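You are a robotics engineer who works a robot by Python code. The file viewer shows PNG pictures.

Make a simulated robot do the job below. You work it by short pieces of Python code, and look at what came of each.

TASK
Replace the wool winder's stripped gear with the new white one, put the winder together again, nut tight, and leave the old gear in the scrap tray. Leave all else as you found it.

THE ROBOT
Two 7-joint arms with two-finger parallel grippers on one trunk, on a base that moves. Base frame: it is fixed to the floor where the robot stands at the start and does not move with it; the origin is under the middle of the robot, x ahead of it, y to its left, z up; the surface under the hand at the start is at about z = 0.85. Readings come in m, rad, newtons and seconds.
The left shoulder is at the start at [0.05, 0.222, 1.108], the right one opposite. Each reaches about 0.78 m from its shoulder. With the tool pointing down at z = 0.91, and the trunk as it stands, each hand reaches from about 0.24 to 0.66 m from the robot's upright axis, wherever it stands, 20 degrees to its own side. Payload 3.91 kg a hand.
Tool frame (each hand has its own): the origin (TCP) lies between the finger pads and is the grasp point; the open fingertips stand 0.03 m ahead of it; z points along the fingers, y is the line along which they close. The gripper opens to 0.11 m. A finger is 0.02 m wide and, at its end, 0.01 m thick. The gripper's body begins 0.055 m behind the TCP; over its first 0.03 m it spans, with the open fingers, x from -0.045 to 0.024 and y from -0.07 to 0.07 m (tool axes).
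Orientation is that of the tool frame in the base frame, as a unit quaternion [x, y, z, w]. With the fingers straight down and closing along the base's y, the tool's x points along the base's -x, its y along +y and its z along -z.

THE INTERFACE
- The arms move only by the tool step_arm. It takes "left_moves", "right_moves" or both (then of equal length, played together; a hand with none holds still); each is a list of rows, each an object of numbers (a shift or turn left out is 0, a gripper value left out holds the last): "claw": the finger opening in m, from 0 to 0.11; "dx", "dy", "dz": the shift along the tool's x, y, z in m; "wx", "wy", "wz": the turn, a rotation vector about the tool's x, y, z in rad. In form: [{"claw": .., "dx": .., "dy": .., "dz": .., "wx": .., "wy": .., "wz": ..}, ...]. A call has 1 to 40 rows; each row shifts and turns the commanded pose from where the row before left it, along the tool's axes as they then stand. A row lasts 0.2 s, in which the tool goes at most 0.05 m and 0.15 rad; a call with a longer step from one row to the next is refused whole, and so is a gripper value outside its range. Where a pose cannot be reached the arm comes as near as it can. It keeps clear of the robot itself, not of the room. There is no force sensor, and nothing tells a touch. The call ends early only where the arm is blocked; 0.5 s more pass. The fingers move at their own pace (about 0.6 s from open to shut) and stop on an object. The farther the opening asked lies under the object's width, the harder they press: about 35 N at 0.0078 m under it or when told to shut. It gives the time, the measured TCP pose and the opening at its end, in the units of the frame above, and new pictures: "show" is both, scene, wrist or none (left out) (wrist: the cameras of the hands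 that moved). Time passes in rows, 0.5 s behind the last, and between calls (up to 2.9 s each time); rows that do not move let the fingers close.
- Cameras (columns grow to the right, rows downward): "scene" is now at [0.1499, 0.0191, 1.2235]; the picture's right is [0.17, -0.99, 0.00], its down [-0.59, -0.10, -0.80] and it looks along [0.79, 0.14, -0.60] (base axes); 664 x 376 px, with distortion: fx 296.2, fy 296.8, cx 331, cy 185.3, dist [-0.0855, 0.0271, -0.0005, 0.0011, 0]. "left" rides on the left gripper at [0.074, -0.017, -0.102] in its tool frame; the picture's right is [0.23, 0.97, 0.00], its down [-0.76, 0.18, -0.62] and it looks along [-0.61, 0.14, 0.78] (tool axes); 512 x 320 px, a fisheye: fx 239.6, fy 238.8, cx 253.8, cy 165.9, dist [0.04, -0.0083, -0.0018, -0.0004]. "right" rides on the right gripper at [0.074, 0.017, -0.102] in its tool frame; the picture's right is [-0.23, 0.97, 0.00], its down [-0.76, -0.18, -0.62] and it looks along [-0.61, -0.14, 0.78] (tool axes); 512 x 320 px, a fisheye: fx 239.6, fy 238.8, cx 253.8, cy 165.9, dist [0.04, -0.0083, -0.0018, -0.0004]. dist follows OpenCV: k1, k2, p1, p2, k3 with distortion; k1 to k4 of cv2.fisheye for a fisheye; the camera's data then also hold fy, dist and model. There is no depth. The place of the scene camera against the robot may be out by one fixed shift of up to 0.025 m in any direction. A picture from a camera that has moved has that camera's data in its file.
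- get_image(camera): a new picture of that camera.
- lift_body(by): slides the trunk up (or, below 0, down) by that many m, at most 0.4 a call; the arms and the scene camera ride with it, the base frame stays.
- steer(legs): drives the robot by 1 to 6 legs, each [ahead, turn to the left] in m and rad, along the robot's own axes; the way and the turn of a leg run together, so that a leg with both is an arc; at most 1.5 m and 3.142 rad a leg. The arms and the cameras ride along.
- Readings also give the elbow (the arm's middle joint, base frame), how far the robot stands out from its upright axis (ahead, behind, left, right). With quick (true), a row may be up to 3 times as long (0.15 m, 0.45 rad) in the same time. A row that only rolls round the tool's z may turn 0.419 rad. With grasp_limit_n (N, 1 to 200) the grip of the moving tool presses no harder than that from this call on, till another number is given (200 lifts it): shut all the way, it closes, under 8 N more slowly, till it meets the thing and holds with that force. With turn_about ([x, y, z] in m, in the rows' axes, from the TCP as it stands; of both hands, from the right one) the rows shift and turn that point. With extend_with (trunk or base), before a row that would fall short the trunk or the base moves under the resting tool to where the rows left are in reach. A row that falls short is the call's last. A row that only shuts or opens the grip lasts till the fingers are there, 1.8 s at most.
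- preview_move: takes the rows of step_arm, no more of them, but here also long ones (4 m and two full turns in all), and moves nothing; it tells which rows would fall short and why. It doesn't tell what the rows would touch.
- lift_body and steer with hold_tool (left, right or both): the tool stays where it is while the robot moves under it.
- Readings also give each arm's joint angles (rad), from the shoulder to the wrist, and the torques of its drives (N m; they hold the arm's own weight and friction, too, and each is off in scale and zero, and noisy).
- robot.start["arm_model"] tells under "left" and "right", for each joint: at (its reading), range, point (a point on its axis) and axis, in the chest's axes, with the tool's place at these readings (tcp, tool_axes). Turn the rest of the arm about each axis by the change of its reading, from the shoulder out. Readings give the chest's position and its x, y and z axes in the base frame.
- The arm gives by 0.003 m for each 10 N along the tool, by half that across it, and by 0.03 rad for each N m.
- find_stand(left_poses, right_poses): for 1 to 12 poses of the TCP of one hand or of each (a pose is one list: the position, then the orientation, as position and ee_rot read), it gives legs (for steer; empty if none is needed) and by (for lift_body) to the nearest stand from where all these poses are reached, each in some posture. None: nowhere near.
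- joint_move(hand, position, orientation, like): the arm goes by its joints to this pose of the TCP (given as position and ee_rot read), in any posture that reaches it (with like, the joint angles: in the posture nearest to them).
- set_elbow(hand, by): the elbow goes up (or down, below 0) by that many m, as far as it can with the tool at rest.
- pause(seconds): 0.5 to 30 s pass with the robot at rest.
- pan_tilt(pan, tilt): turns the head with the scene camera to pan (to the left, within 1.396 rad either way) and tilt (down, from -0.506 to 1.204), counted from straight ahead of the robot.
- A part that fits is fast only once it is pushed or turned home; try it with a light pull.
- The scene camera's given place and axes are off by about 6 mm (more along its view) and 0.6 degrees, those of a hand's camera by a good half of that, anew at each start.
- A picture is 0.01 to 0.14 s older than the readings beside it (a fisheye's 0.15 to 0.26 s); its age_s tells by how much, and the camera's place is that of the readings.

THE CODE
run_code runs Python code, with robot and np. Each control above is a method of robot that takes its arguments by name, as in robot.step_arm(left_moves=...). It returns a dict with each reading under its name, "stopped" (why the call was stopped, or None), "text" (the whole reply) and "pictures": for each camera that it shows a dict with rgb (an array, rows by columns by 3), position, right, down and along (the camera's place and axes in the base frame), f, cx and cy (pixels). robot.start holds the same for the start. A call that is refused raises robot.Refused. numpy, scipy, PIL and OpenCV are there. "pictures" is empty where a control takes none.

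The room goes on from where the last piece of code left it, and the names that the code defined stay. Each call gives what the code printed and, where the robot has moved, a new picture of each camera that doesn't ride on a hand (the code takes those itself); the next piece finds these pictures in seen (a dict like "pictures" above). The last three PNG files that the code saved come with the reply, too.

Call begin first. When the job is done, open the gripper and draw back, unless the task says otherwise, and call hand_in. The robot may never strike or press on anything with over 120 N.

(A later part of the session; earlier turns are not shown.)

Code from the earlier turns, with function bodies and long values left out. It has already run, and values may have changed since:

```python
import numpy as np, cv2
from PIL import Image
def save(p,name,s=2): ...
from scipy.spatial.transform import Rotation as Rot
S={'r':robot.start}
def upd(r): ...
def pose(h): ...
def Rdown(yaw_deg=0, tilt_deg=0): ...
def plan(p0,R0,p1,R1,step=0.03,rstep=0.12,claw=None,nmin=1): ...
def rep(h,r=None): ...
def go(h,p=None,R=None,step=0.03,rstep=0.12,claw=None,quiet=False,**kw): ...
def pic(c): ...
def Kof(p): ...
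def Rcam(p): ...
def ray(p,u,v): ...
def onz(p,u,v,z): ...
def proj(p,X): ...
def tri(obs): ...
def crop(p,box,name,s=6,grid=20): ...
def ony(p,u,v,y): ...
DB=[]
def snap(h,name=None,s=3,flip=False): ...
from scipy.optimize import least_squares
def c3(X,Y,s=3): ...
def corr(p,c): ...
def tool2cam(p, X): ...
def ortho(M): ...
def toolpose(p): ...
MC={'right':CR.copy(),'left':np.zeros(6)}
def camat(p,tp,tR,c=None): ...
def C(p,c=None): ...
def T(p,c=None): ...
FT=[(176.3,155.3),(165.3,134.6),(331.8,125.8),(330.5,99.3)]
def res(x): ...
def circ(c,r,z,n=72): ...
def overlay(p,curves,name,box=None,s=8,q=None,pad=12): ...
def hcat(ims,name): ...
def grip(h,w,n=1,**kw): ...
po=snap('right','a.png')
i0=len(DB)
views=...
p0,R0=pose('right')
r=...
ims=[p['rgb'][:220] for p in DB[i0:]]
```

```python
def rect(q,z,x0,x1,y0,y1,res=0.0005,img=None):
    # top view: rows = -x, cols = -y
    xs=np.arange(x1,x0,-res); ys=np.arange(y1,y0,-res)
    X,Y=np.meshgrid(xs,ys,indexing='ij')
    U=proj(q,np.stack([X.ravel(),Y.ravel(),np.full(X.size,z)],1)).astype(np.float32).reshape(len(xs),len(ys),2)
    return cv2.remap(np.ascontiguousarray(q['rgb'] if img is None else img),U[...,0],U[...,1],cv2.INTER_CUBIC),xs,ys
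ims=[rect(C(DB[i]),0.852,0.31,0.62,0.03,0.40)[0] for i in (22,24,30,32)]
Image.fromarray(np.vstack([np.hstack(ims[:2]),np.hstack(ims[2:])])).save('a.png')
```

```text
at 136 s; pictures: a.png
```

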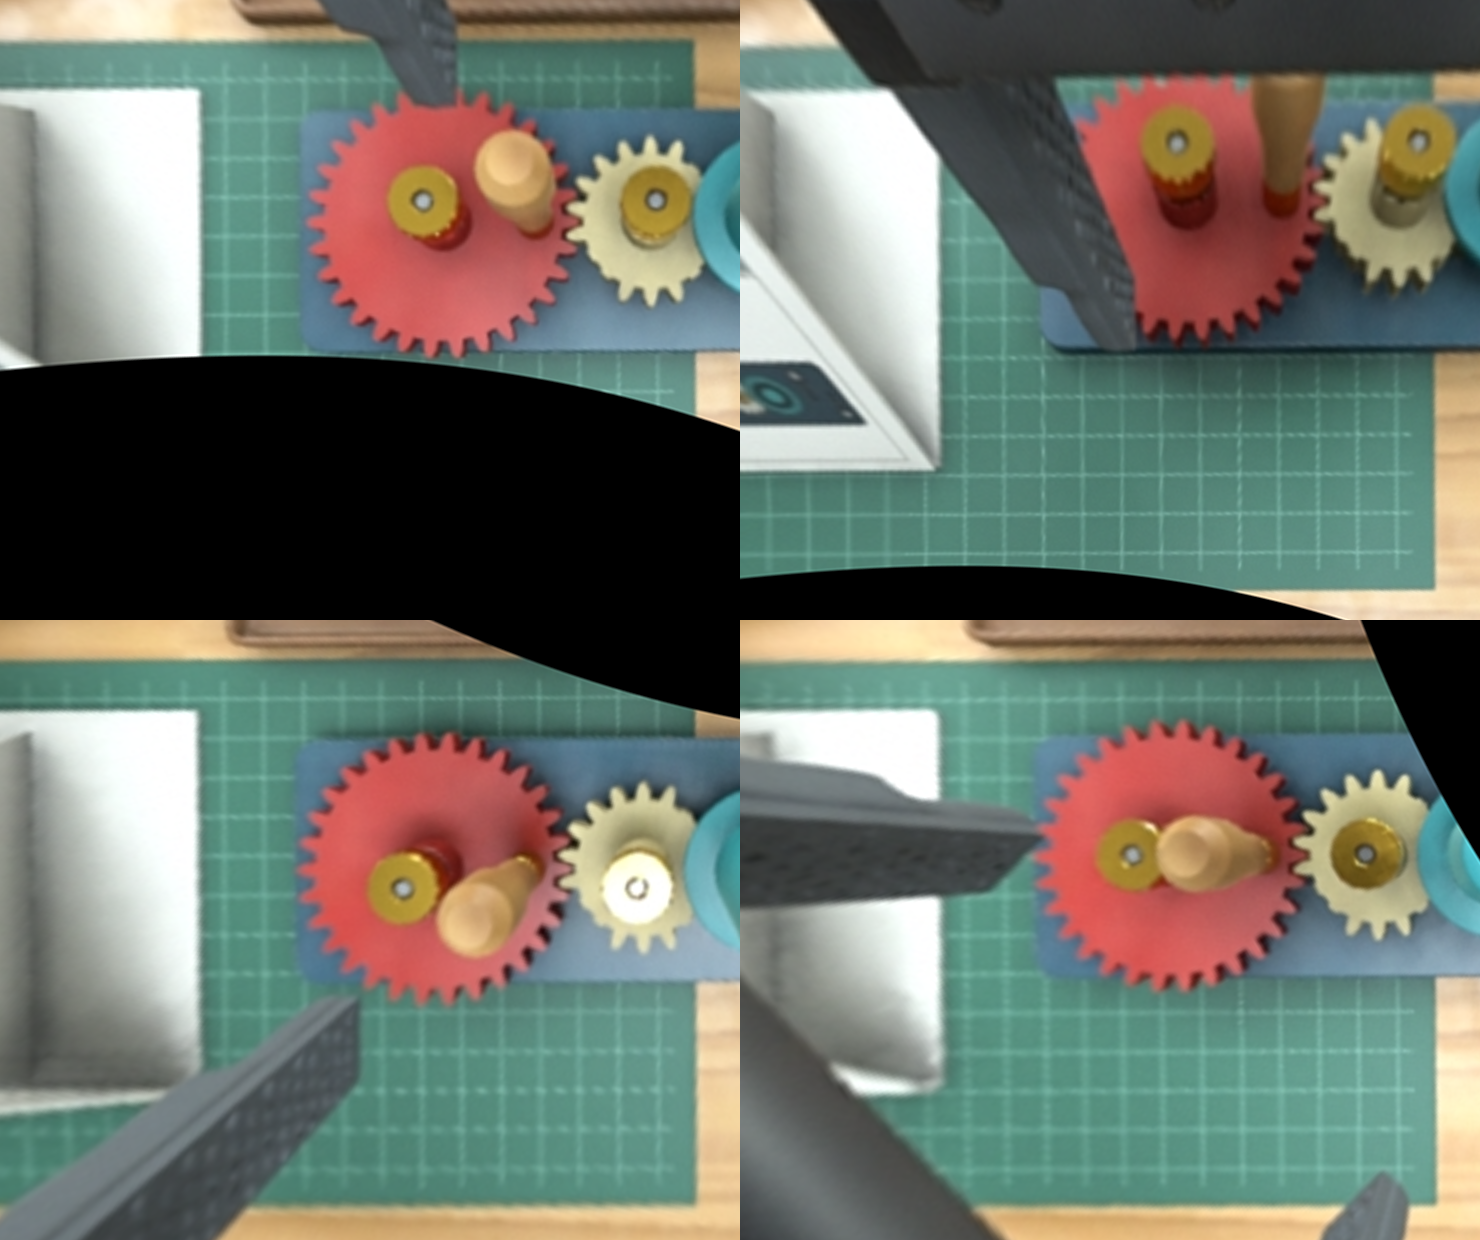

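```python
from scipy.ndimage import map_coordinates, gaussian_filter1d, gaussian_filter
G=np.array([0.3435,0.0712,0.852,0.0,0.01975,0.01975])  # x0,y0,z,rot,sx,sy
def gridpt(G,ij):
    ij=np.atleast_2d(ij); a=ij[:,0]*G[4]; b=ij[:,1]*G[5]; c,s=np.cos(G[3]),np.sin(G[3])
    return np.stack([G[0]+c*a-s*b,G[1]+s*a+c*b,np.full(len(a),G[2])],1)
def samp(img,U):
    U=U.astype(np.float32); return cv2.remap(img,U[...,0],U[...,1],cv2.INTER_CUBIC)
def peak(v,t):
    k=np.argmax(v[3:-3])+3; a,b,c=v[k-1:k+2]
    if not(b>=a and b>=c): return None
    return t[k]+(t[1]-t[0])*0.5*(a-c)/(a-2*b+c-1e-12),b
def detect_grid(q,G):
    img=np.ascontiguousarray(q['rgb']).astype(np.float32); t=np.arange(-0.007,0.00701,0.00035); n=len(t)
    A,B=np.meshgrid(t,t,indexing='ij'); D=np.stack([A.ravel(),B.ravel(),0*A.ravel()],1); out=[]
    H,Wd=img.shape[:2]
    for i in range(13):
        for j in range(19):
            X=gridpt(G,[i,j])[0]
            if np.dot(X-q['position'],q['along'])<0.03: continue
            U=proj(q,X+D).reshape(n,n,2)
            if U.min()<2 or U[...,0].max()>Wd-3 or U[...,1].max()>H-3: continue
            J=np.array([U[-1,n//2]-U[0,n//2],U[n//2,-1]-U[n//2,0]])
            if np.linalg.svd(J)[1][1]<6: continue
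            P=samp(img,U); r_,g_,b_=P[...,0],P[...,1],P[...,2]
            if not np.all((g_>r_*1.15+4)&(g_>b_*1.02)): continue
            L=P.mean(2); pk=[]
            for ax in (1,0):
                v=L.mean(ax); v=gaussian_filter1d(v,2.0,mode='nearest')-gaussian_filter1d(v,7,mode='nearest'); pk.append(peak(v,t))
            if None in pk or min(pk[0][1],pk[1][1])<2.0 or max(abs(pk[0][0]),abs(pk[1][0]))>0.0045: continue
            out.append((i,j,*proj(q,X+[pk[0][0],pk[1][0],0])[0]))
    return np.array(out).reshape(-1,4)
def detect_pin(q,X,r=0.0036):
    # dark ring round the pin top: fit by radial symmetry
    img=np.ascontiguousarray(q['rgb']).astype(np.float32); t=np.arange(-0.010,0.01001,0.0002); n=len(t)
    A,B=np.meshgrid(t,t,indexing='ij'); U=proj(q,X+np.stack([A.ravel(),B.ravel(),0*A.ravel()],1)).reshape(n,n,2)
    if U.min()<2 or U[...,0].max()>img.shape[1]-3: return None
    P=samp(img,U); L=P[...,2]-0.3*P[...,0]
    m=30; a,b=np.meshgrid(np.arange(-m,m+1)*0.0002,np.arange(-m,m+1)*0.0002); rr=np.hypot(a,b)
    Tm=gaussian_filter((rr<r).astype(np.float32),3)
    sc=cv2.matchTemplate(L.astype(np.float32),Tm,cv2.TM_CCOEFF_NORMED); k=np.unravel_index(sc.argmax(),sc.shape)
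    if sc.max()<0.88 or min(k)==0 or max(k)==sc.shape[0]-1: return None
    d=[]
    for ax in (0,1):
        v=sc[:,k[1]] if ax==0 else sc[k[0]]; a_,b_,c_=v[k[ax]-1:k[ax]+2]
        d.append(t[k[ax]+m]+0.0002*0.5*(a_-c_)/(a_-2*b_+c_))
    return proj(q,X+[d[0],d[1],0])[0]
PIN={'mid':np.array([0.5028,0.0768,0.906]),'red':np.array([0.5025,0.1719,0.906])}
ids=list(range(21,34))
def detect_all(i,q=None):
    q=q or C(DB[i]); DB[i]['grid']=detect_grid(q,G); DB[i]['pins']={n:u for n in PIN for u in [detect_pin(q,PIN[n])] if u is not None}
for i in ids: detect_all(i); print(i,len(DB[i]['grid']),DB[i]['pins'])
def BA(ids,useft=True):
    def res(x):
        c=x[:6]; hw=x[6]; g=x[7:13]; X=x[13:19].reshape(2,3); D=x[19:].reshape(-1,6); out=[]
        for k,i in enumerate(ids):
            p=DB[i]; tp,tR=TP[i]; q=camat(p,tp+D[k,:3],Rot.from_rotvec(D[k,3:])*tR,c)
            if len(p['grid']): out.append((proj(q,gridpt(g,p['grid'][:,:2]))-p['grid'][:,2:]).ravel()/0.25)
            for n,u in p['pins'].items(): out.append((proj(q,X[['mid','red'].index(n)])[0]-u)/0.25)
        f=(proj(T(DB[1],c),[[a,y,0.03] for y in (-0.055,0.055) for a in (-hw,hw)])-FT).ravel()/(0.6 if useft else 100)
        return np.r_[np.concatenate(out),(D[:,:3]/0.0005).ravel(),(D[:,3:]/0.0012).ravel(),c[:3]/0.004,c[3:]/0.006,f]
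    TP={i:toolpose(DB[i]) for i in ids}
    x0=np.r_[MC['right'],0.0094,G,PIN['mid'],PIN['red'],np.zeros(6*len(ids))]
    s=least_squares(res,x0,x_scale=0.001,loss='soft_l1',max_nfev=40)
    cov=np.linalg.pinv(s.jac.T@s.jac); sd=np.sqrt(np.diag(cov))
    print('mount',s.x[:7],'sd',sd[:7]); print('G',s.x[7:13].round(5).tolist(),sd[7:13]); print('pins',s.x[13:19],sd[13:19]); print('rms',np.std(s.fun),'ft',s.fun[-8:]*(0.6 if useft else 100))
    print('pose sd',s.x[19:].reshape(-1,6).std(0)); print('cam in tool',T(DB[1],s.x[:6])['position'])
    return s
sA=BA(ids,False); sB=BA(ids,True)
```

```text
21 6 {'mid': array([357.9079,  69.3128]), 'red': array([423.2016,  62.8528])}
22 20 {'mid': array([248.9696,  80.0335]), 'red': array([339.2914,  63.5958])}
23 63 {'mid': array([246.1416,  82.3465]), 'red': array([317.1536, 124.5899])}
24 71 {'mid': array([235.1786, 183.2362]), 'red': array([318.2563, 168.5503])}
25 66 {}
26 20 {'mid': array([285.5541, 116.4655]), 'red': array([358.8049,  72.3447])}
27 12 {'mid': array([254.971 ,  78.1272])}
28 36 {}
29 67 {}
30 63 {'red': array([164.493 ,  97.9294])}
31 75 {'red': array([174.2557,  16.5592])}
32 73 {'mid': array([223.2609,  39.4901]), 'red': array([183.1463, 114.077 ])}
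33 50 {'mid': array([246.2774,  79.6374])}
mount [ 0.0037  0.0023 -0.0076 -0.006   0.0058  0.0034  0.0096] sd [0.0003 0.0011 0.0014 0.0007 0.0016 0.0019 0.0387]
G [0.34323, 0.07107, 0.85098, 0.00128, 0.01998, 0.01999] [0.0004 0.0003 0.0016 0.0024 0.0001 0.0001]
pins [0.5026 0.0768 0.9064 0.5025 0.1735 0.9064] [0.0002 0.0002 0.0016 0.0003 0.0003 0.0016]
rms 0.45226494992749167 ft [ 2.0299 -0.9479  2.3488 -1.7783 -2.2297 -1.6358 -2.7441 -0.7647]
pose sd [0.0003 0.0002 0.0005 0.0005 0.0006 0.0008]
cam in tool [ 0.0763  0.0212 -0.1092]
mount [ 0.0036  0.0008 -0.0049 -0.0058  0.0061  0.003   0.0096] sd [0.0003 0.0003 0.0007 0.0007 0.0015 0.0017 0.0003]
G [0.34388, 0.07106, 0.84924, 0.00178, 0.01989, 0.0199] [0.0004 0.0003 0.0008 0.0022 0.0001 0.0001]
pins [0.5025 0.0768 0.9044 0.5024 0.173  0.9044] [0.0003 0.0002 0.0007 0.0003 0.0004 0.0007]
rms 0.47090985814700487 ft [ 0.9116  0.9431  1.0179 -0.0686 -0.8422 -0.0396 -1.2441  0.5297]
pose sd [0.0005 0.0003 0.0005 0.0005 0.0005 0.0008]
cam in tool [ 0.0758  0.021  -0.1061]
at 136 s; pictures: none, as the robot has not moved
```

```python
MC['right']=sA.x[:6].copy(); G=sA.x[7:13].copy(); PIN={'mid':sA.x[13:16].copy(),'red':sA.x[16:19].copy()}
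f=least_squares(lambda x:(proj(T(DB[1]),[[a+x[3],y+x[4],x[2]] for y in (-x[1],x[1]) for a in (-x[0],x[0])])-FT).ravel()[:].tolist()+[(x[1]-0.055)/0.0003,x[3]/0.0005],[0.01,0.055,0.03,0,0],x_scale=0.001); print(f.x,f.fun)
def locate(p,usepins=('mid','red'),verbose=True):
    tp,tR=toolpose(p); D=np.zeros(6)
    for it in range(2):
        q=camat(p,tp+D[:3],Rot.from_rotvec(D[3:])*tR)
        g=detect_grid(q,G); pins={n:u for n in usepins for u in [detect_pin(q,PIN[n])] if u is not None}
        def res(D):
            q=camat(p,tp+D[:3],Rot.from_rotvec(D[3:])*tR); out=[D[:3]/0.0006,D[3:]/0.0012]
            if len(g): out.append((proj(q,gridpt(G,g[:,:2]))-g[:,2:]).ravel()/0.25)
            for n,u in pins.items(): out.append((proj(q,PIN[n])[0]-u)/0.15)
            return np.concatenate(out)
        s=least_squares(res,D,x_scale=0.001,loss='soft_l1'); D=s.x
    p['lp'],p['lR']=tp+D[:3],Rot.from_rotvec(D[3:])*tR
    if verbose: print('loc',p['id'],p['lp'],(p['lR']*Rot.from_quat([0,1,0,0]).inv()).as_euler('ZYX',degrees=True).round(2),'D',D[:3],'n',len(g),list(pins),'rms',round(float(np.std(s.fun[6:])),2) if len(s.fun)>6 else None)
    return p['lp'],p['lR']
def C(p,c=None):
    if p['cam']=='scene': return p
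    if 'lp' in p: return camat(p,p['lp'],p['lR'],c)
    return camat(p,*toolpose(p),c)
for i in ids: locate(DB[i])
M=PIN['mid']; Rd=PIN['red']; SP=M+(M-Rd)/np.linalg.norm(M-Rd)*0.056; print(SP)
cv=[circ(M,0.014,0.9064),circ(M,0.014,0.896),circ(M,0.040,0.877),circ(SP,0.036,0.89),circ(SP,0.016,0.985),circ(SP,0.023,0.89)]
hcat([overlay(DB[i],cv,None,s=4) for i in (26,27)],'a.png')
hcat([overlay(DB[i],cv,None,s=5) for i in (21,29)],'b.png')
```

```text
[0.0096 0.0553 0.0268 0.0005 0.0003] [ 0.6488  0.9718  0.7736  0.0642 -0.2886 -0.2385 -0.6625  0.4271  0.8812
  1.0709]
loc 21 [ 0.4811 -0.0525  1.0698] [ 0.11 -0.01  0.1 ] D [ 0.      0.0003 -0.0002] n 6 ['mid', 'red'] rms 0.41
loc 22 [0.5012 0.0769 1.0397] [ 0.1  -0.02  0.1 ] D [-0.0001 -0.      0.    ] n 20 ['mid', 'red'] rms 0.44
loc 23 [0.4976 0.0766 1.0401] [44.8  -0.1   0.15] D [-0.0005 -0.0004 -0.0003] n 62 ['mid', 'red'] rms 0.47
loc 24 [0.3985 0.1189 1.0012] [ 0.01  0.19 -0.34] D [ 0.0001 -0.0001 -0.0009] n 71 ['mid', 'red'] rms 0.29
loc 25 [0.3809 0.1395 0.9581] [ 0.14 15.08  0.27] D [ 0.0006  0.0003 -0.0002] n 65 [] rms 0.23
loc 26 [0.4004 0.1006 1.0177] [-29.98 -20.15   0.2 ] D [-0.0001 -0.0006  0.0001] n 20 ['mid', 'red'] rms 0.36
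loc 27 [0.4981 0.0732 1.0388] [-44.92  -0.1   -0.18] D [-0.0002 -0.      0.0002] n 13 ['mid'] rms 0.26
loc 28 [0.5012 0.0779 1.0412] [-89.94  -0.19   0.15] D [ 0.0002 -0.0001  0.0007] n 36 [] rms 0.41
loc 29 [0.4999 0.0749 1.0409] [-134.9    -0.17    0.14] D [0.0005 0.0004 0.0011] n 66 [] rms 0.5
loc 30 [0.4993 0.076  1.041 ] [179.94   0.03  -0.18] D [ 0.0001  0.0003 -0.0004] n 63 ['red'] rms 0.48
loc 31 [0.4195 0.1195 1.0389] [-180.     -0.04   -0.15] D [-0.0005  0.      0.0008] n 74 ['red'] rms 0.43
loc 32 [0.46   0.0994 1.0412] [135.07  -0.1    0.28] D [0.0001 0.     0.0002] n 74 ['mid', 'red'] rms 0.44
loc 33 [0.4996 0.076  1.0386] [104.94  -0.02  -0.07] D [-0.0002  0.     -0.0007] n 48 ['mid'] rms 0.66
[0.5026 0.0208 0.9065]
at 136 s; pictures: a.png, b.png
```

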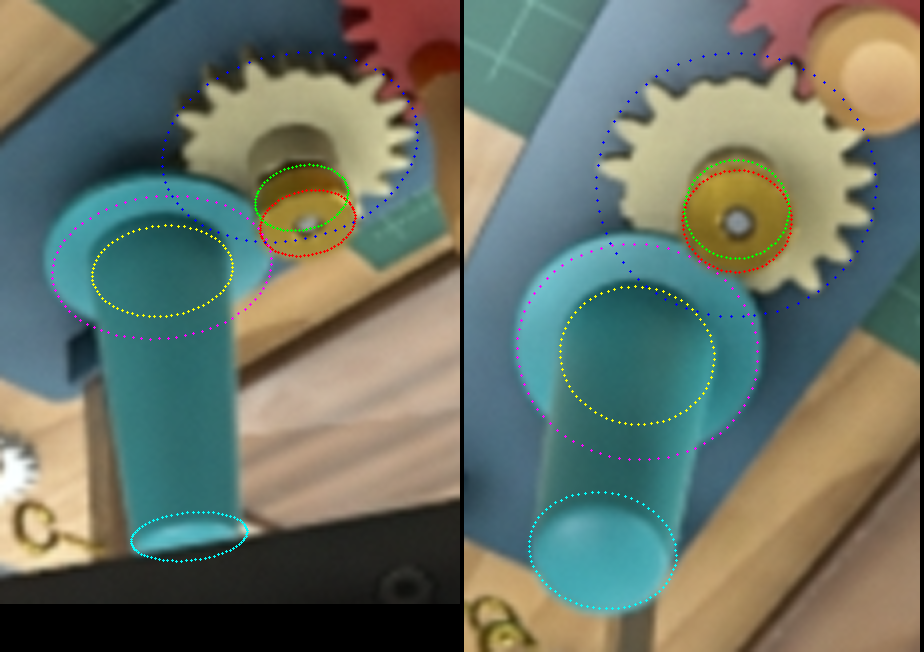

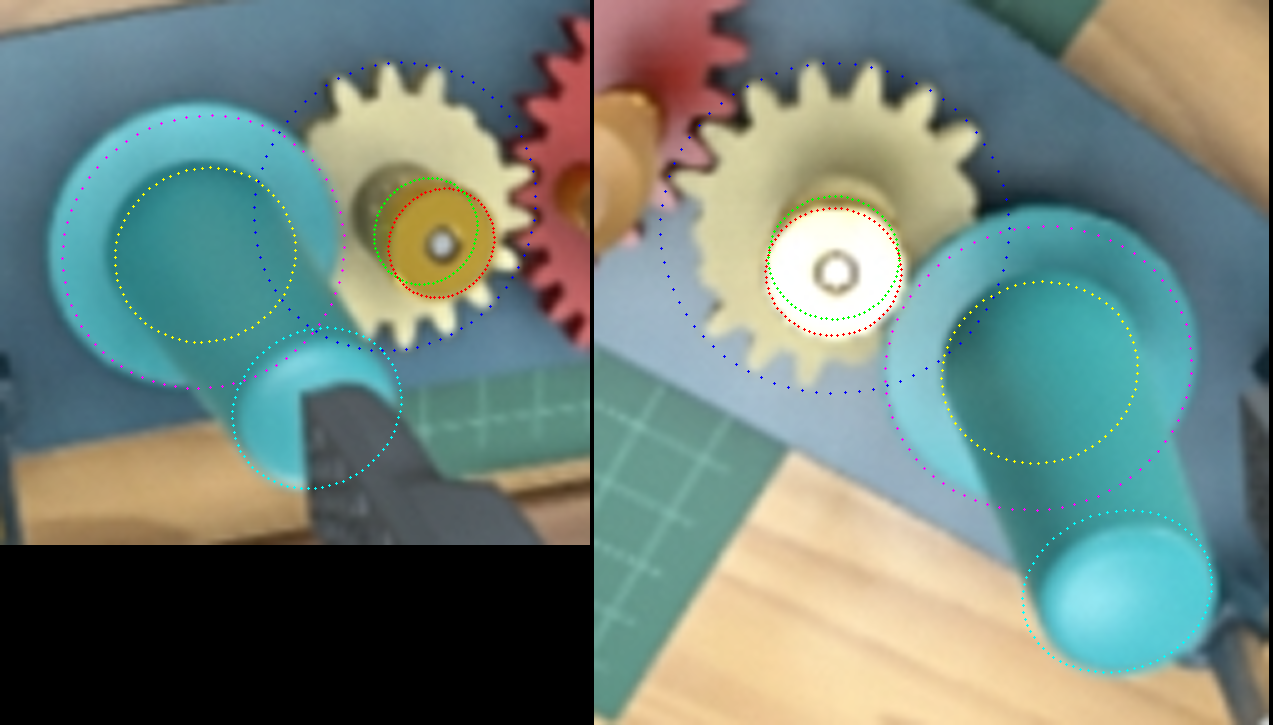

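```python
TIP=0.027
go('right',[0.5026,0.02,1.06],Rdown(-128,0),rstep=0.15)
go('right',[0.5026,0.02,1.06],Rdown(0,0),rstep=0.15,claw=0.062)
RL=Rdown(-18,-50); PL=np.array([0.385,0.135,0.93])
p0,R0=pose('left')
print(robot.preview_move(left_moves=plan(p0,R0,[0.30,0.27,1.08],Rdown(-10,-30))+plan([0.30,0.27,1.08],Rdown(-10,-30),PL,RL))['text'])
go('left',[0.30,0.27,1.08],Rdown(-10,-30))
go('left',PL+[-0.02,0.02,0.04],RL)
print(S['r']['left_joint angles'],S['r']['left_elbow'])
def lview(p,name=None,box=(140,60,400,220),s=5):
    x0,y0,x1,y1=box
    im=cv2.resize(np.ascontiguousarray(p['rgb'][y0:y1,x0:x1][::-1,::-1]),None,fx=s,fy=s,interpolation=cv2.INTER_CUBIC)
    if name: Image.fromarray(im).save(name)
    return im
pl=snap('left'); lview(pl,'a.png',(0,0,512,230),3);
```

```text
right t 138.9 p [0.5012 0.0198 1.0607] ypr [-127.8   -0.2    0.3] gap 0.1097 stop None
right t 142.3 p [0.5036 0.0217 1.0601] ypr [-0.5  0.2  0.2] gap 0.0618 stop None
every row is in reach
left t 144.4 p [0.2986 0.2677 1.0787] ypr [ -9.8 -29.9  -0.1] gap 0.1098 stop None
left t 146.0 p [0.3653 0.1571 0.9707] ypr [-18.  -50.2  -0.1] gap 0.1098 stop None
[1.96, 0.62, -2.03, 2.368, 0.668, -0.897, 1.52] [0.1377, 0.46, 1.1986]
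at 146 s; pictures: scene, a.png
```

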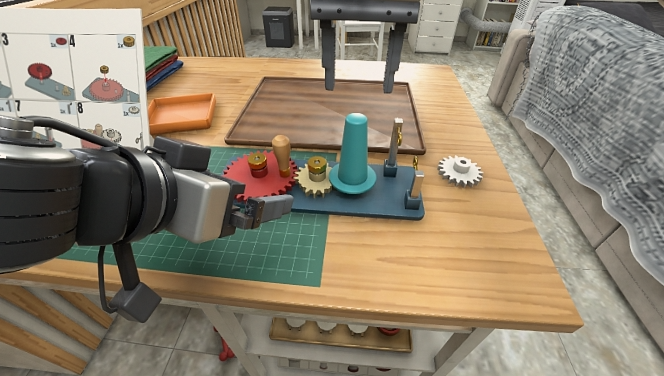

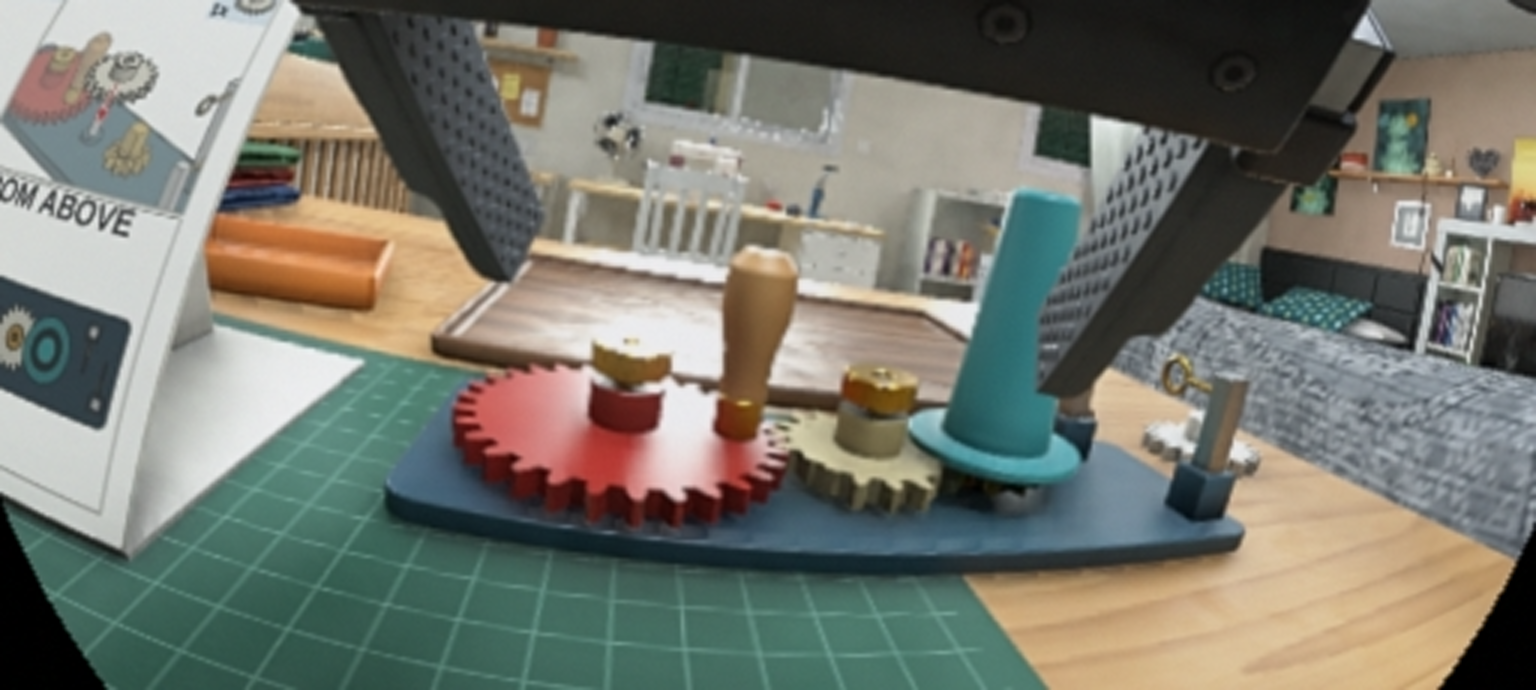

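```python
RL=Rdown(-22,-55); PL=np.array([0.385,0.115,0.925])
go('left',PL,RL)
print(S['r']['left_joint angles'],S['r']['left_elbow'])
pl0=snap('left'); lview(pl0,'a.png',(150,60,370,220),7); print(pl0['position'])
```

```text
left t 147.5 p [0.3859 0.1165 0.9232] ypr [-22.6 -54.5   0.5] gap 0.1098 stop None
[1.742, 0.483, -2.033, 2.26, 0.365, -0.92, 1.611] [0.1807, 0.4339, 1.1458]
[0.2611 0.1489 0.9214]
at 148 s; pictures: scene, a.png
```

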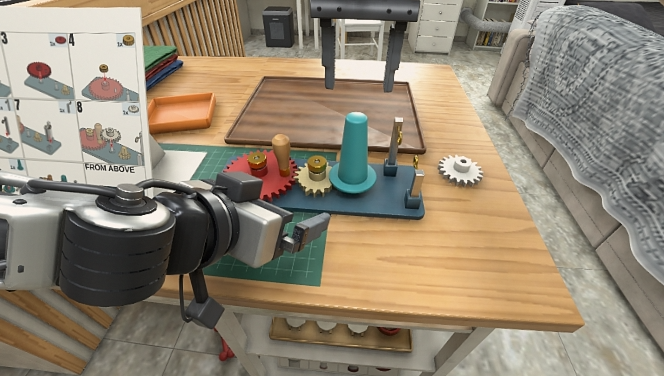

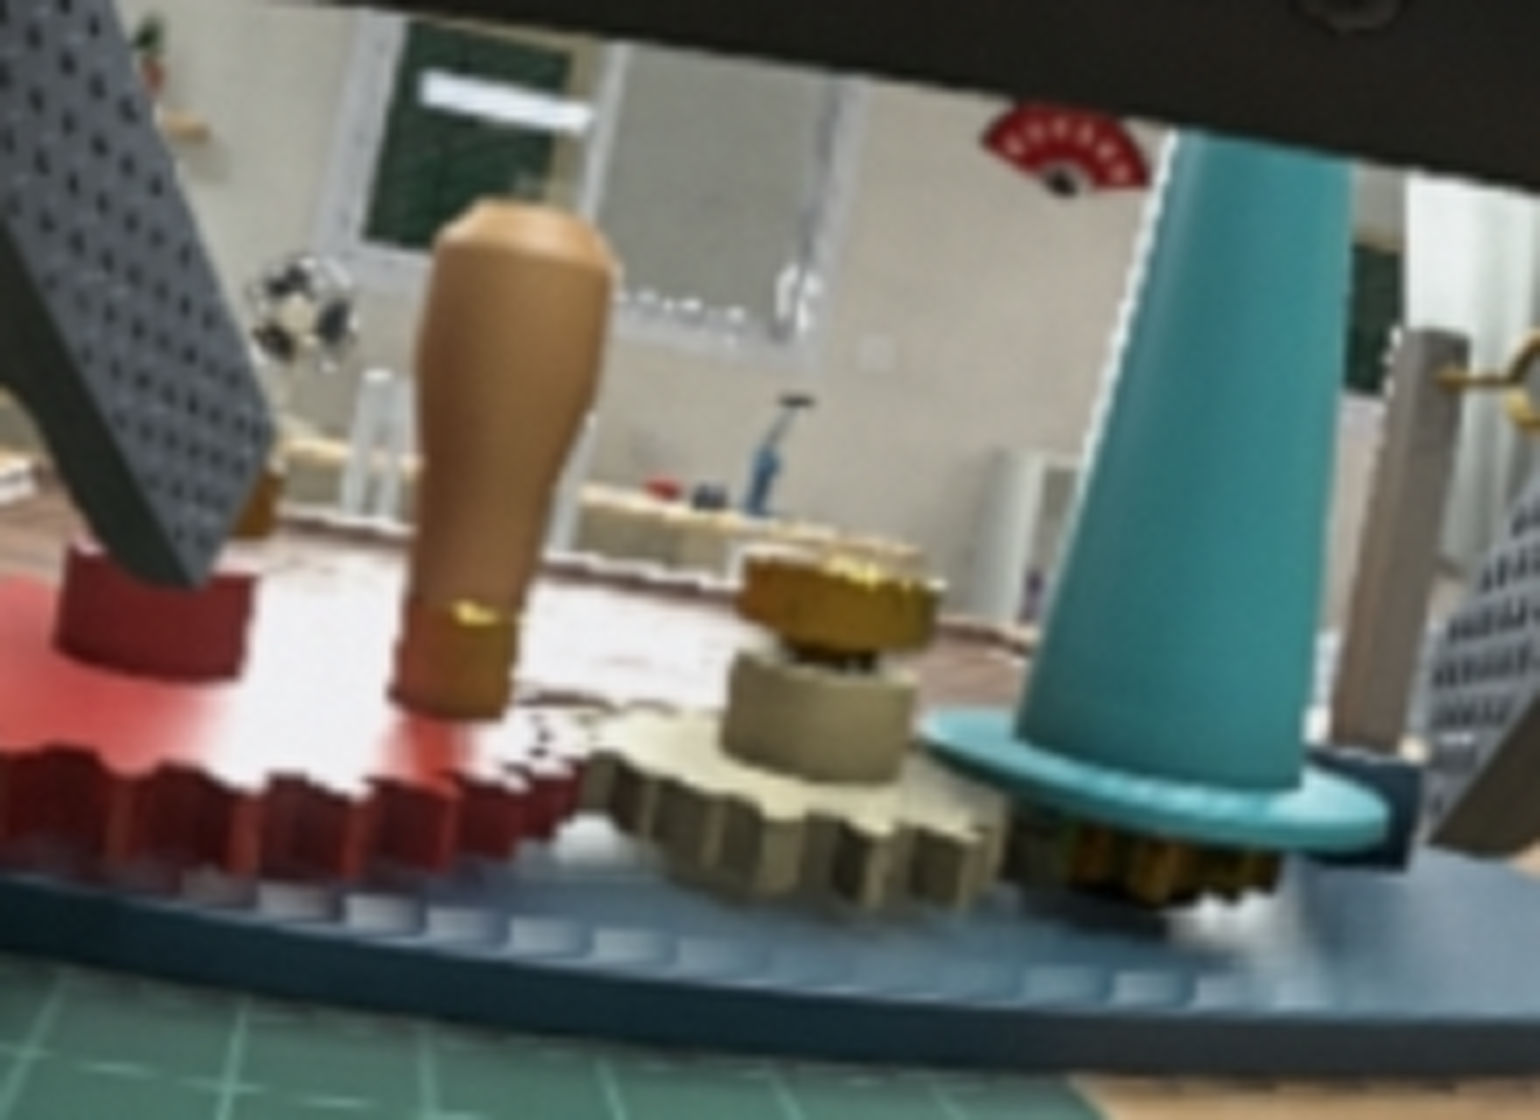

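```python
def mv(h,d=(0,0,0),rv=(0,0,0),step=0.005,rstep=0.1,claw=None,R=None,**kw):
    # relative move, d and rv in base axes
    p0,R0=pose(h); R0=R if R is not None else R0
    rows=plan(p0,R0,p0+np.array(d,float),Rot.from_rotvec(rv)*R0,step,rstep,claw)
    r=upd(robot.step_arm(**{h+'_moves':rows},**kw))
    if r['stopped']: print('STOPPED',r['stopped'])
    extra=[l for l in r['text'].split('\n') if 'short' in l or 'block' in l]
    if extra: print(extra)
    return r
def look(**kw):
    p=snap('right'); locate(p,**kw); return p
def fine(tgt,R,tol=0.0004,rtol=0.005,n=5,**kw):
    for k in range(n):
        p=look(**kw); d=np.array(tgt)-p['lp']; rv=(R*p['lR'].inv()).as_rotvec()
        if (np.linalg.norm(d[:2])<tol and abs(d[2])<2*tol and np.linalg.norm(rv)<rtol) or k==n-1: return p
        mv('right',d,rv)
CONE=np.array([0.5026,0.0204])
go('right',[*CONE,1.025],Rdown(0))
p=fine([*CONE,1.025],Rdown(0))
go('right',[*CONE,0.972],Rdown(0),step=0.015)
pcone0=fine([*CONE,0.972],Rdown(0))
cv=[circ(CONE,0.038,0.884),circ(CONE,0.0245,0.885),circ(CONE,0.0195,0.945),circ(CONE,0.016,0.986)]
overlay(pcone0,cv,'a.png',box=(130,0,450,230),s=4);
```

```text
right t 148.8 p [0.5038 0.0197 1.0258] ypr [ 0.3 -0.3  0.2] gap 0.0618 stop None
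loc 36 [0.5036 0.02   1.0253] [ 0.29 -0.33  0.23] D [-0.0008 -0.0001 -0.0002] n 19 ['mid', 'red'] rms 0.49
loc 37 [0.5028 0.021  1.0255] [-0.22  0.2  -0.32] D [ 0.0001  0.0005 -0.0004] n 19 ['mid', 'red'] rms 0.47
loc 38 [0.5027 0.0198 1.0253] [0.31 0.14 0.2 ] D [ 0.0001 -0.0002 -0.0005] n 19 ['mid', 'red'] rms 0.46
loc 39 [0.5018 0.0203 1.0252] [-0.05 -0.16 -0.09] D [-0.0002  0.0001  0.0003] n 19 ['mid', 'red'] rms 0.5
loc 40 [0.5029 0.0209 1.0243] [-0.03 -0.16 -0.06] D [-0.0007  0.0007  0.0001] n 19 ['mid', 'red'] rms 0.46
right t 154.9 p [0.5013 0.0184 0.9728] ypr [-0.1 -0.1 -0.1] gap 0.0618 stop None
loc 41 [0.501  0.0188 0.9732] [-0.13 -0.14 -0.12] D [ 0.0004 -0.0002 -0.0001] n 17 ['mid'] rms 0.38
loc 42 [0.5025 0.0216 0.9715] [-0.1   0.4   0.33] D [-0.     -0.0007 -0.0003] n 19 ['mid', 'red'] rms 0.39
loc 43 [0.5025 0.0208 0.9715] [ 0.44 -0.14 -0.12] D [-0.0002 -0.0005 -0.0004] n 19 ['mid', 'red'] rms 0.4
loc 44 [0.5024 0.0209 0.9725] [-0.09 -0.14 -0.1 ] D [ 0.0006 -0.0001  0.0002] n 18 ['mid', 'red'] rms 0.39
loc 45 [0.5024 0.0197 0.9716] [-0.1  -0.12 -0.11] D [ 0.0006  0.0003 -0.0001] n 19 ['mid'] rms 0.42
at 159 s; pictures: scene, a.png
```

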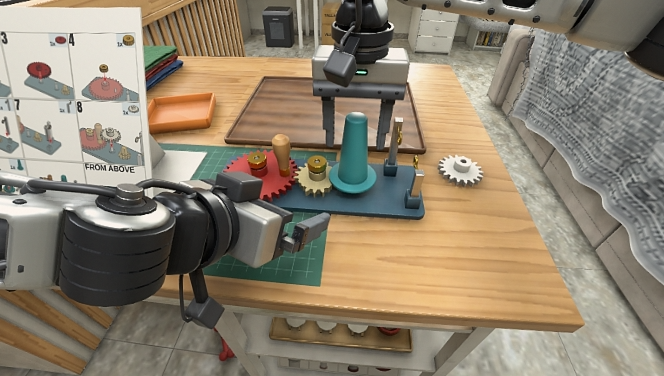

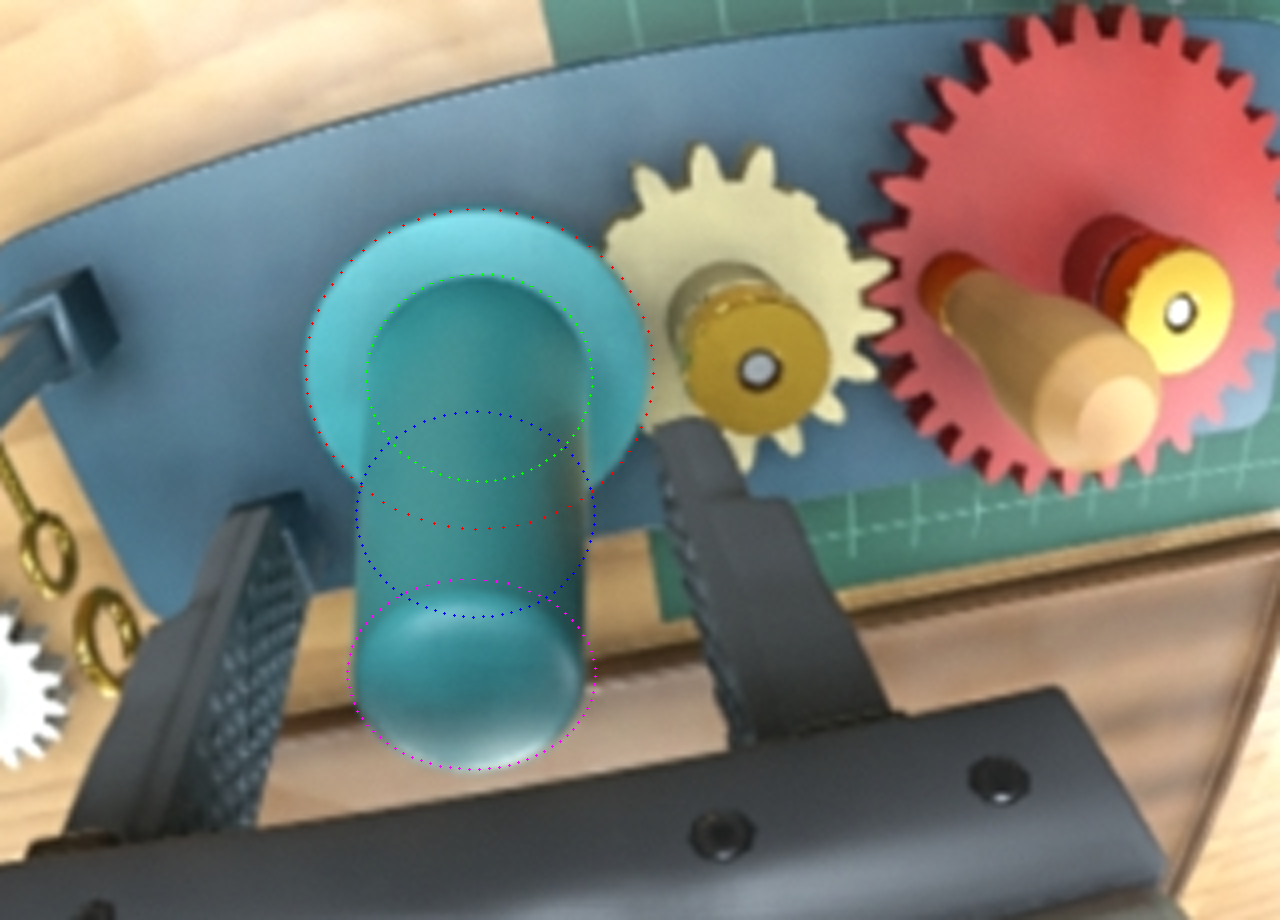

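```python
def fine(tgt,R,tol=0.0005,rtol=0.006,n=5,gain=0.7,**kw):
    for k in range(n):
        p=look(**kw); d=np.array(tgt)-p['lp']; rv=(R*p['lR'].inv()).as_rotvec()
        if (np.linalg.norm(d[:2])<tol and abs(d[2])<2*tol and np.linalg.norm(rv)<rtol) or k==n-1: return p
        mv('right',d*(gain if np.linalg.norm(d)<0.003 else 0.95),rv*(0.5 if np.linalg.norm(rv)<0.02 else 0.95)*(np.linalg.norm(rv)>rtol))
def tq(h='right',n=4):
    return np.mean([upd(robot.pause(seconds=0.5))[h+'_joint torques'] for _ in range(n)],0).round(2)
grip('right',0.0,grasp_limit_n=25)
pcone1=look(); print(tq())
mv('right',[0,0,0.006],step=0.002)
p=look(); print(tq())
pl=snap('left'); hcat([lview(x,None,(150,60,300,220),5) for x in (pl0,pl)],'a.png')
```

```text
right t 160.4 p [0.5023 0.0196 0.9707] ypr [-0.1 -0.1  0. ] gap 0.0363 stop None
loc 46 [0.5025 0.0197 0.9714] [-0.1  -0.12 -0.09] D [ 0.0007  0.0003 -0.0002] n 20 ['mid', 'red'] rms 0.44
[14.63 -0.31  6.37 -0.9   0.03 -0.01  0.02]
loc 47 [0.5036 0.0197 0.977 ] [-0.05 -0.09 -0.09] D [ 0.0001  0.0003 -0.0002] n 20 ['mid', 'red'] rms 0.37
[15.02 -0.04  6.5  -1.01 -0.07  0.    0.02]
at 167 s; pictures: scene, a.png
```

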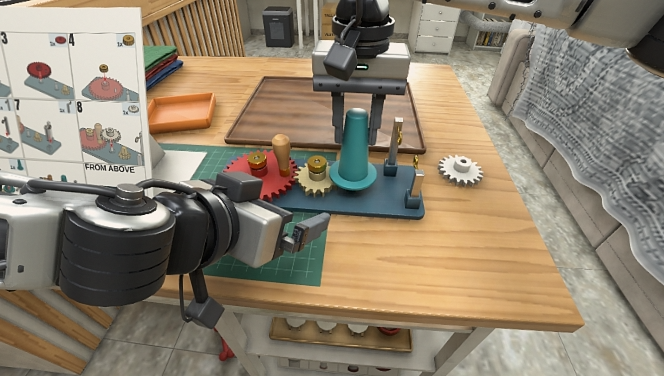

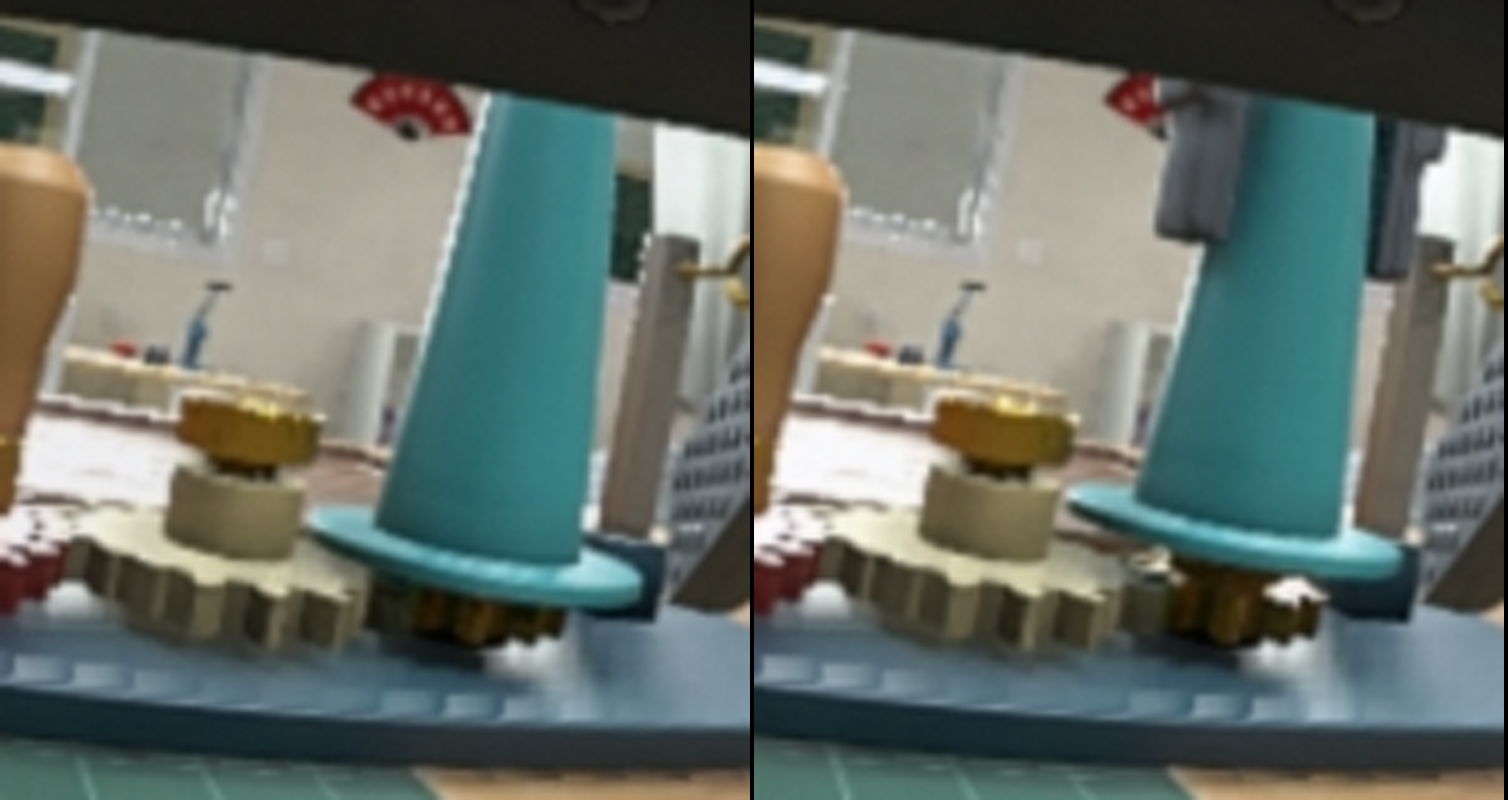

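```python
mv('right',[-0.0007,0.0003,0.012],step=0.003); p=look(); pl1=snap('left')
mv('right',np.r_[(CONE-p['lp'][:2])*0.6,0.022],step=0.004); pcone2=look(); pl2=snap('left')
hcat([lview(x,None,(150,60,300,220),5) for x in (pl1,pl2)],'a.png')
hcat([overlay(x,[np.zeros((1,3))],None,box=(170,20,340,210),s=4) for x in (pcone1,pcone2)],'b.png')
```

```text
loc 49 [0.5027 0.0204 0.9894] [-0.09 -0.13 -0.13] D [ 0.0002 -0.0002 -0.0007] n 20 ['mid', 'red'] rms 0.41
loc 51 [0.5026 0.0202 1.0118] [-0.09 -0.15 -0.06] D [ 0.0004 -0.0013  0.    ] n 21 ['mid', 'red'] rms 0.4
at 172 s; pictures: scene, a.png, b.png
```

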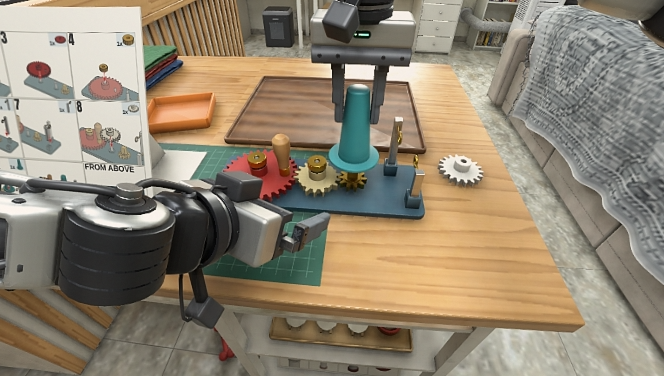

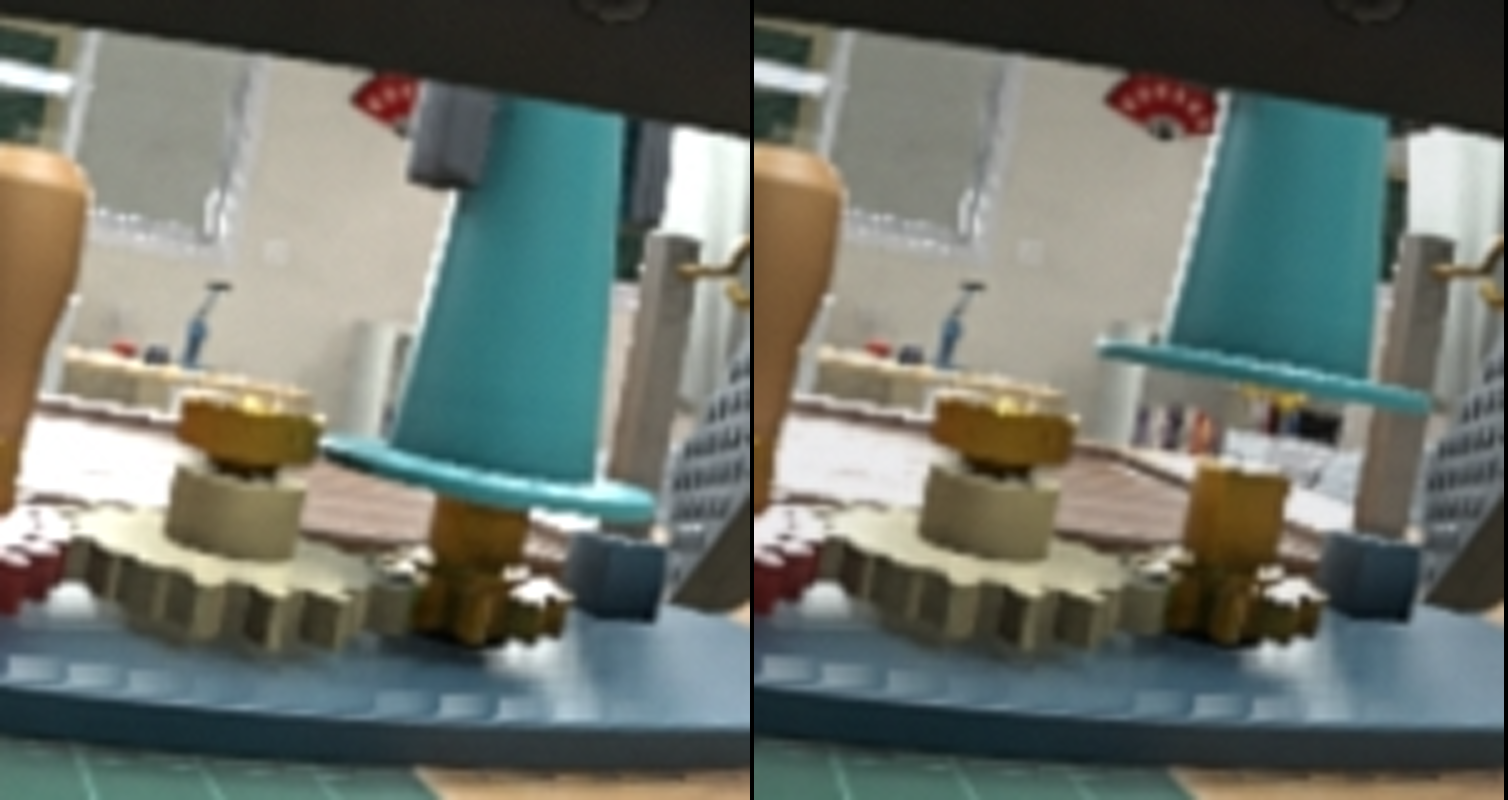

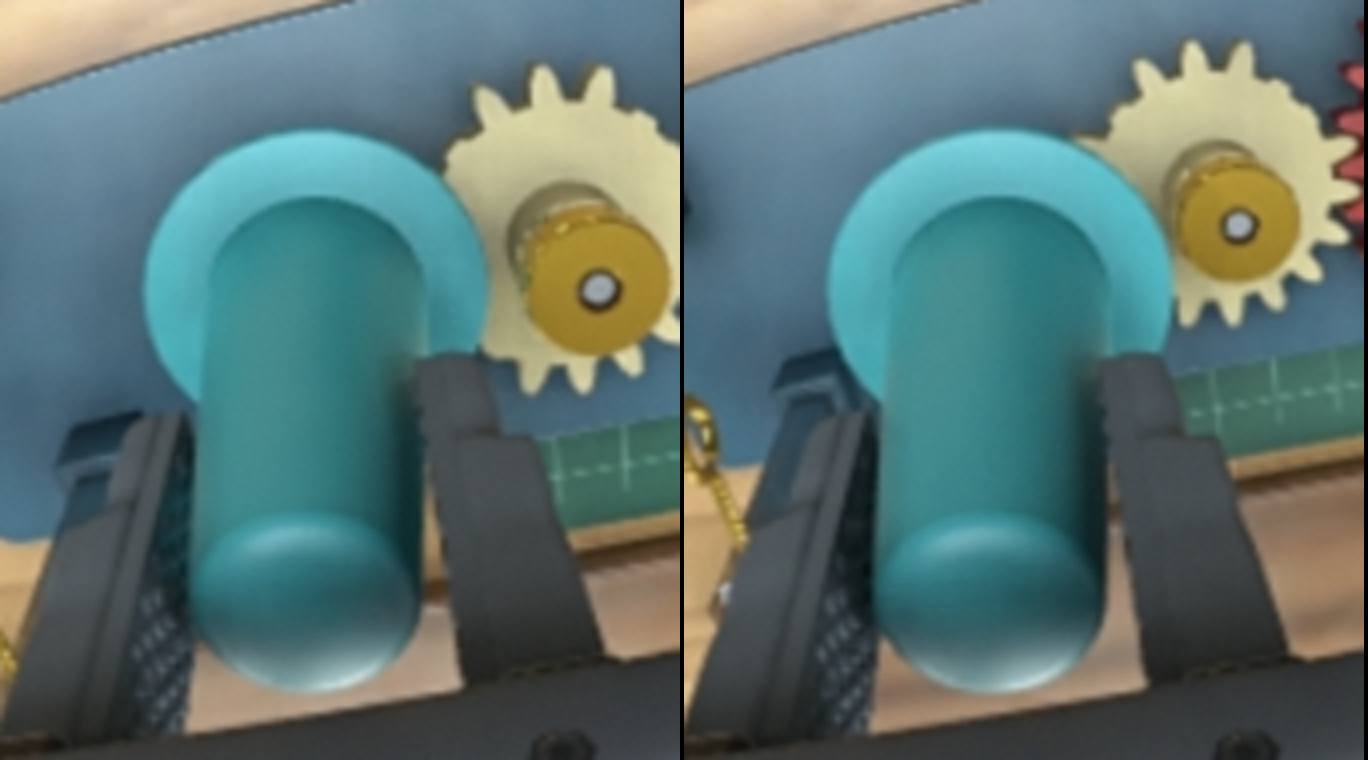

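```python
go('right',[0.5026,0.02,1.085],Rdown(0),step=0.02)
CP=np.array([0.385,-0.15])
go('right',[*CP,1.085],Rdown(0))
go('right',[*CP,0.955],Rdown(0),step=0.02)
print(S['r']['right_joint angles'],S['r']['right_elbow'])
p=snap('right'); print(toolpose(p)[0],tq())
for k in range(3):
    mv('right',[0,0,-0.004],step=0.002); p=snap('right'); print(toolpose(p)[0],tq())
sc=snap('scene'); crop(sc,(430,150,600,300),'a.png',6)
```

```text
right t 173.2 p [0.5039 0.0199 1.0857] ypr [-0.1  0.3 -0.1] gap 0.0362 stop None
right t 175.0 p [ 0.3834 -0.1504  1.0826] ypr [0. 0. 0.] gap 0.0362 stop None
right t 176.7 p [ 0.3877 -0.1504  0.9582] ypr [-0.1  0.   0. ] gap 0.0362 stop None
[1.761, 1.319, -1.62, 2.325, -1.443, 1.637, -1.782] [0.3072, -0.4279, 1.1267]
[ 0.3865 -0.1503  0.9578] [ 7.7  -1.46  5.16 -0.92  0.02  0.05  0.02]
[ 0.3857 -0.1498  0.9544] [ 7.66 -1.14  5.26 -0.83  0.04  0.03  0.01]
[ 0.3859 -0.1498  0.9492] [ 7.76 -1.21  5.08 -0.81  0.03  0.03 -0.01]
[ 0.3856 -0.149   0.9446] [ 7.71 -1.11  5.26 -0.83  0.02  0.03 -0.01]
at 190 s; pictures: scene, a.png
```

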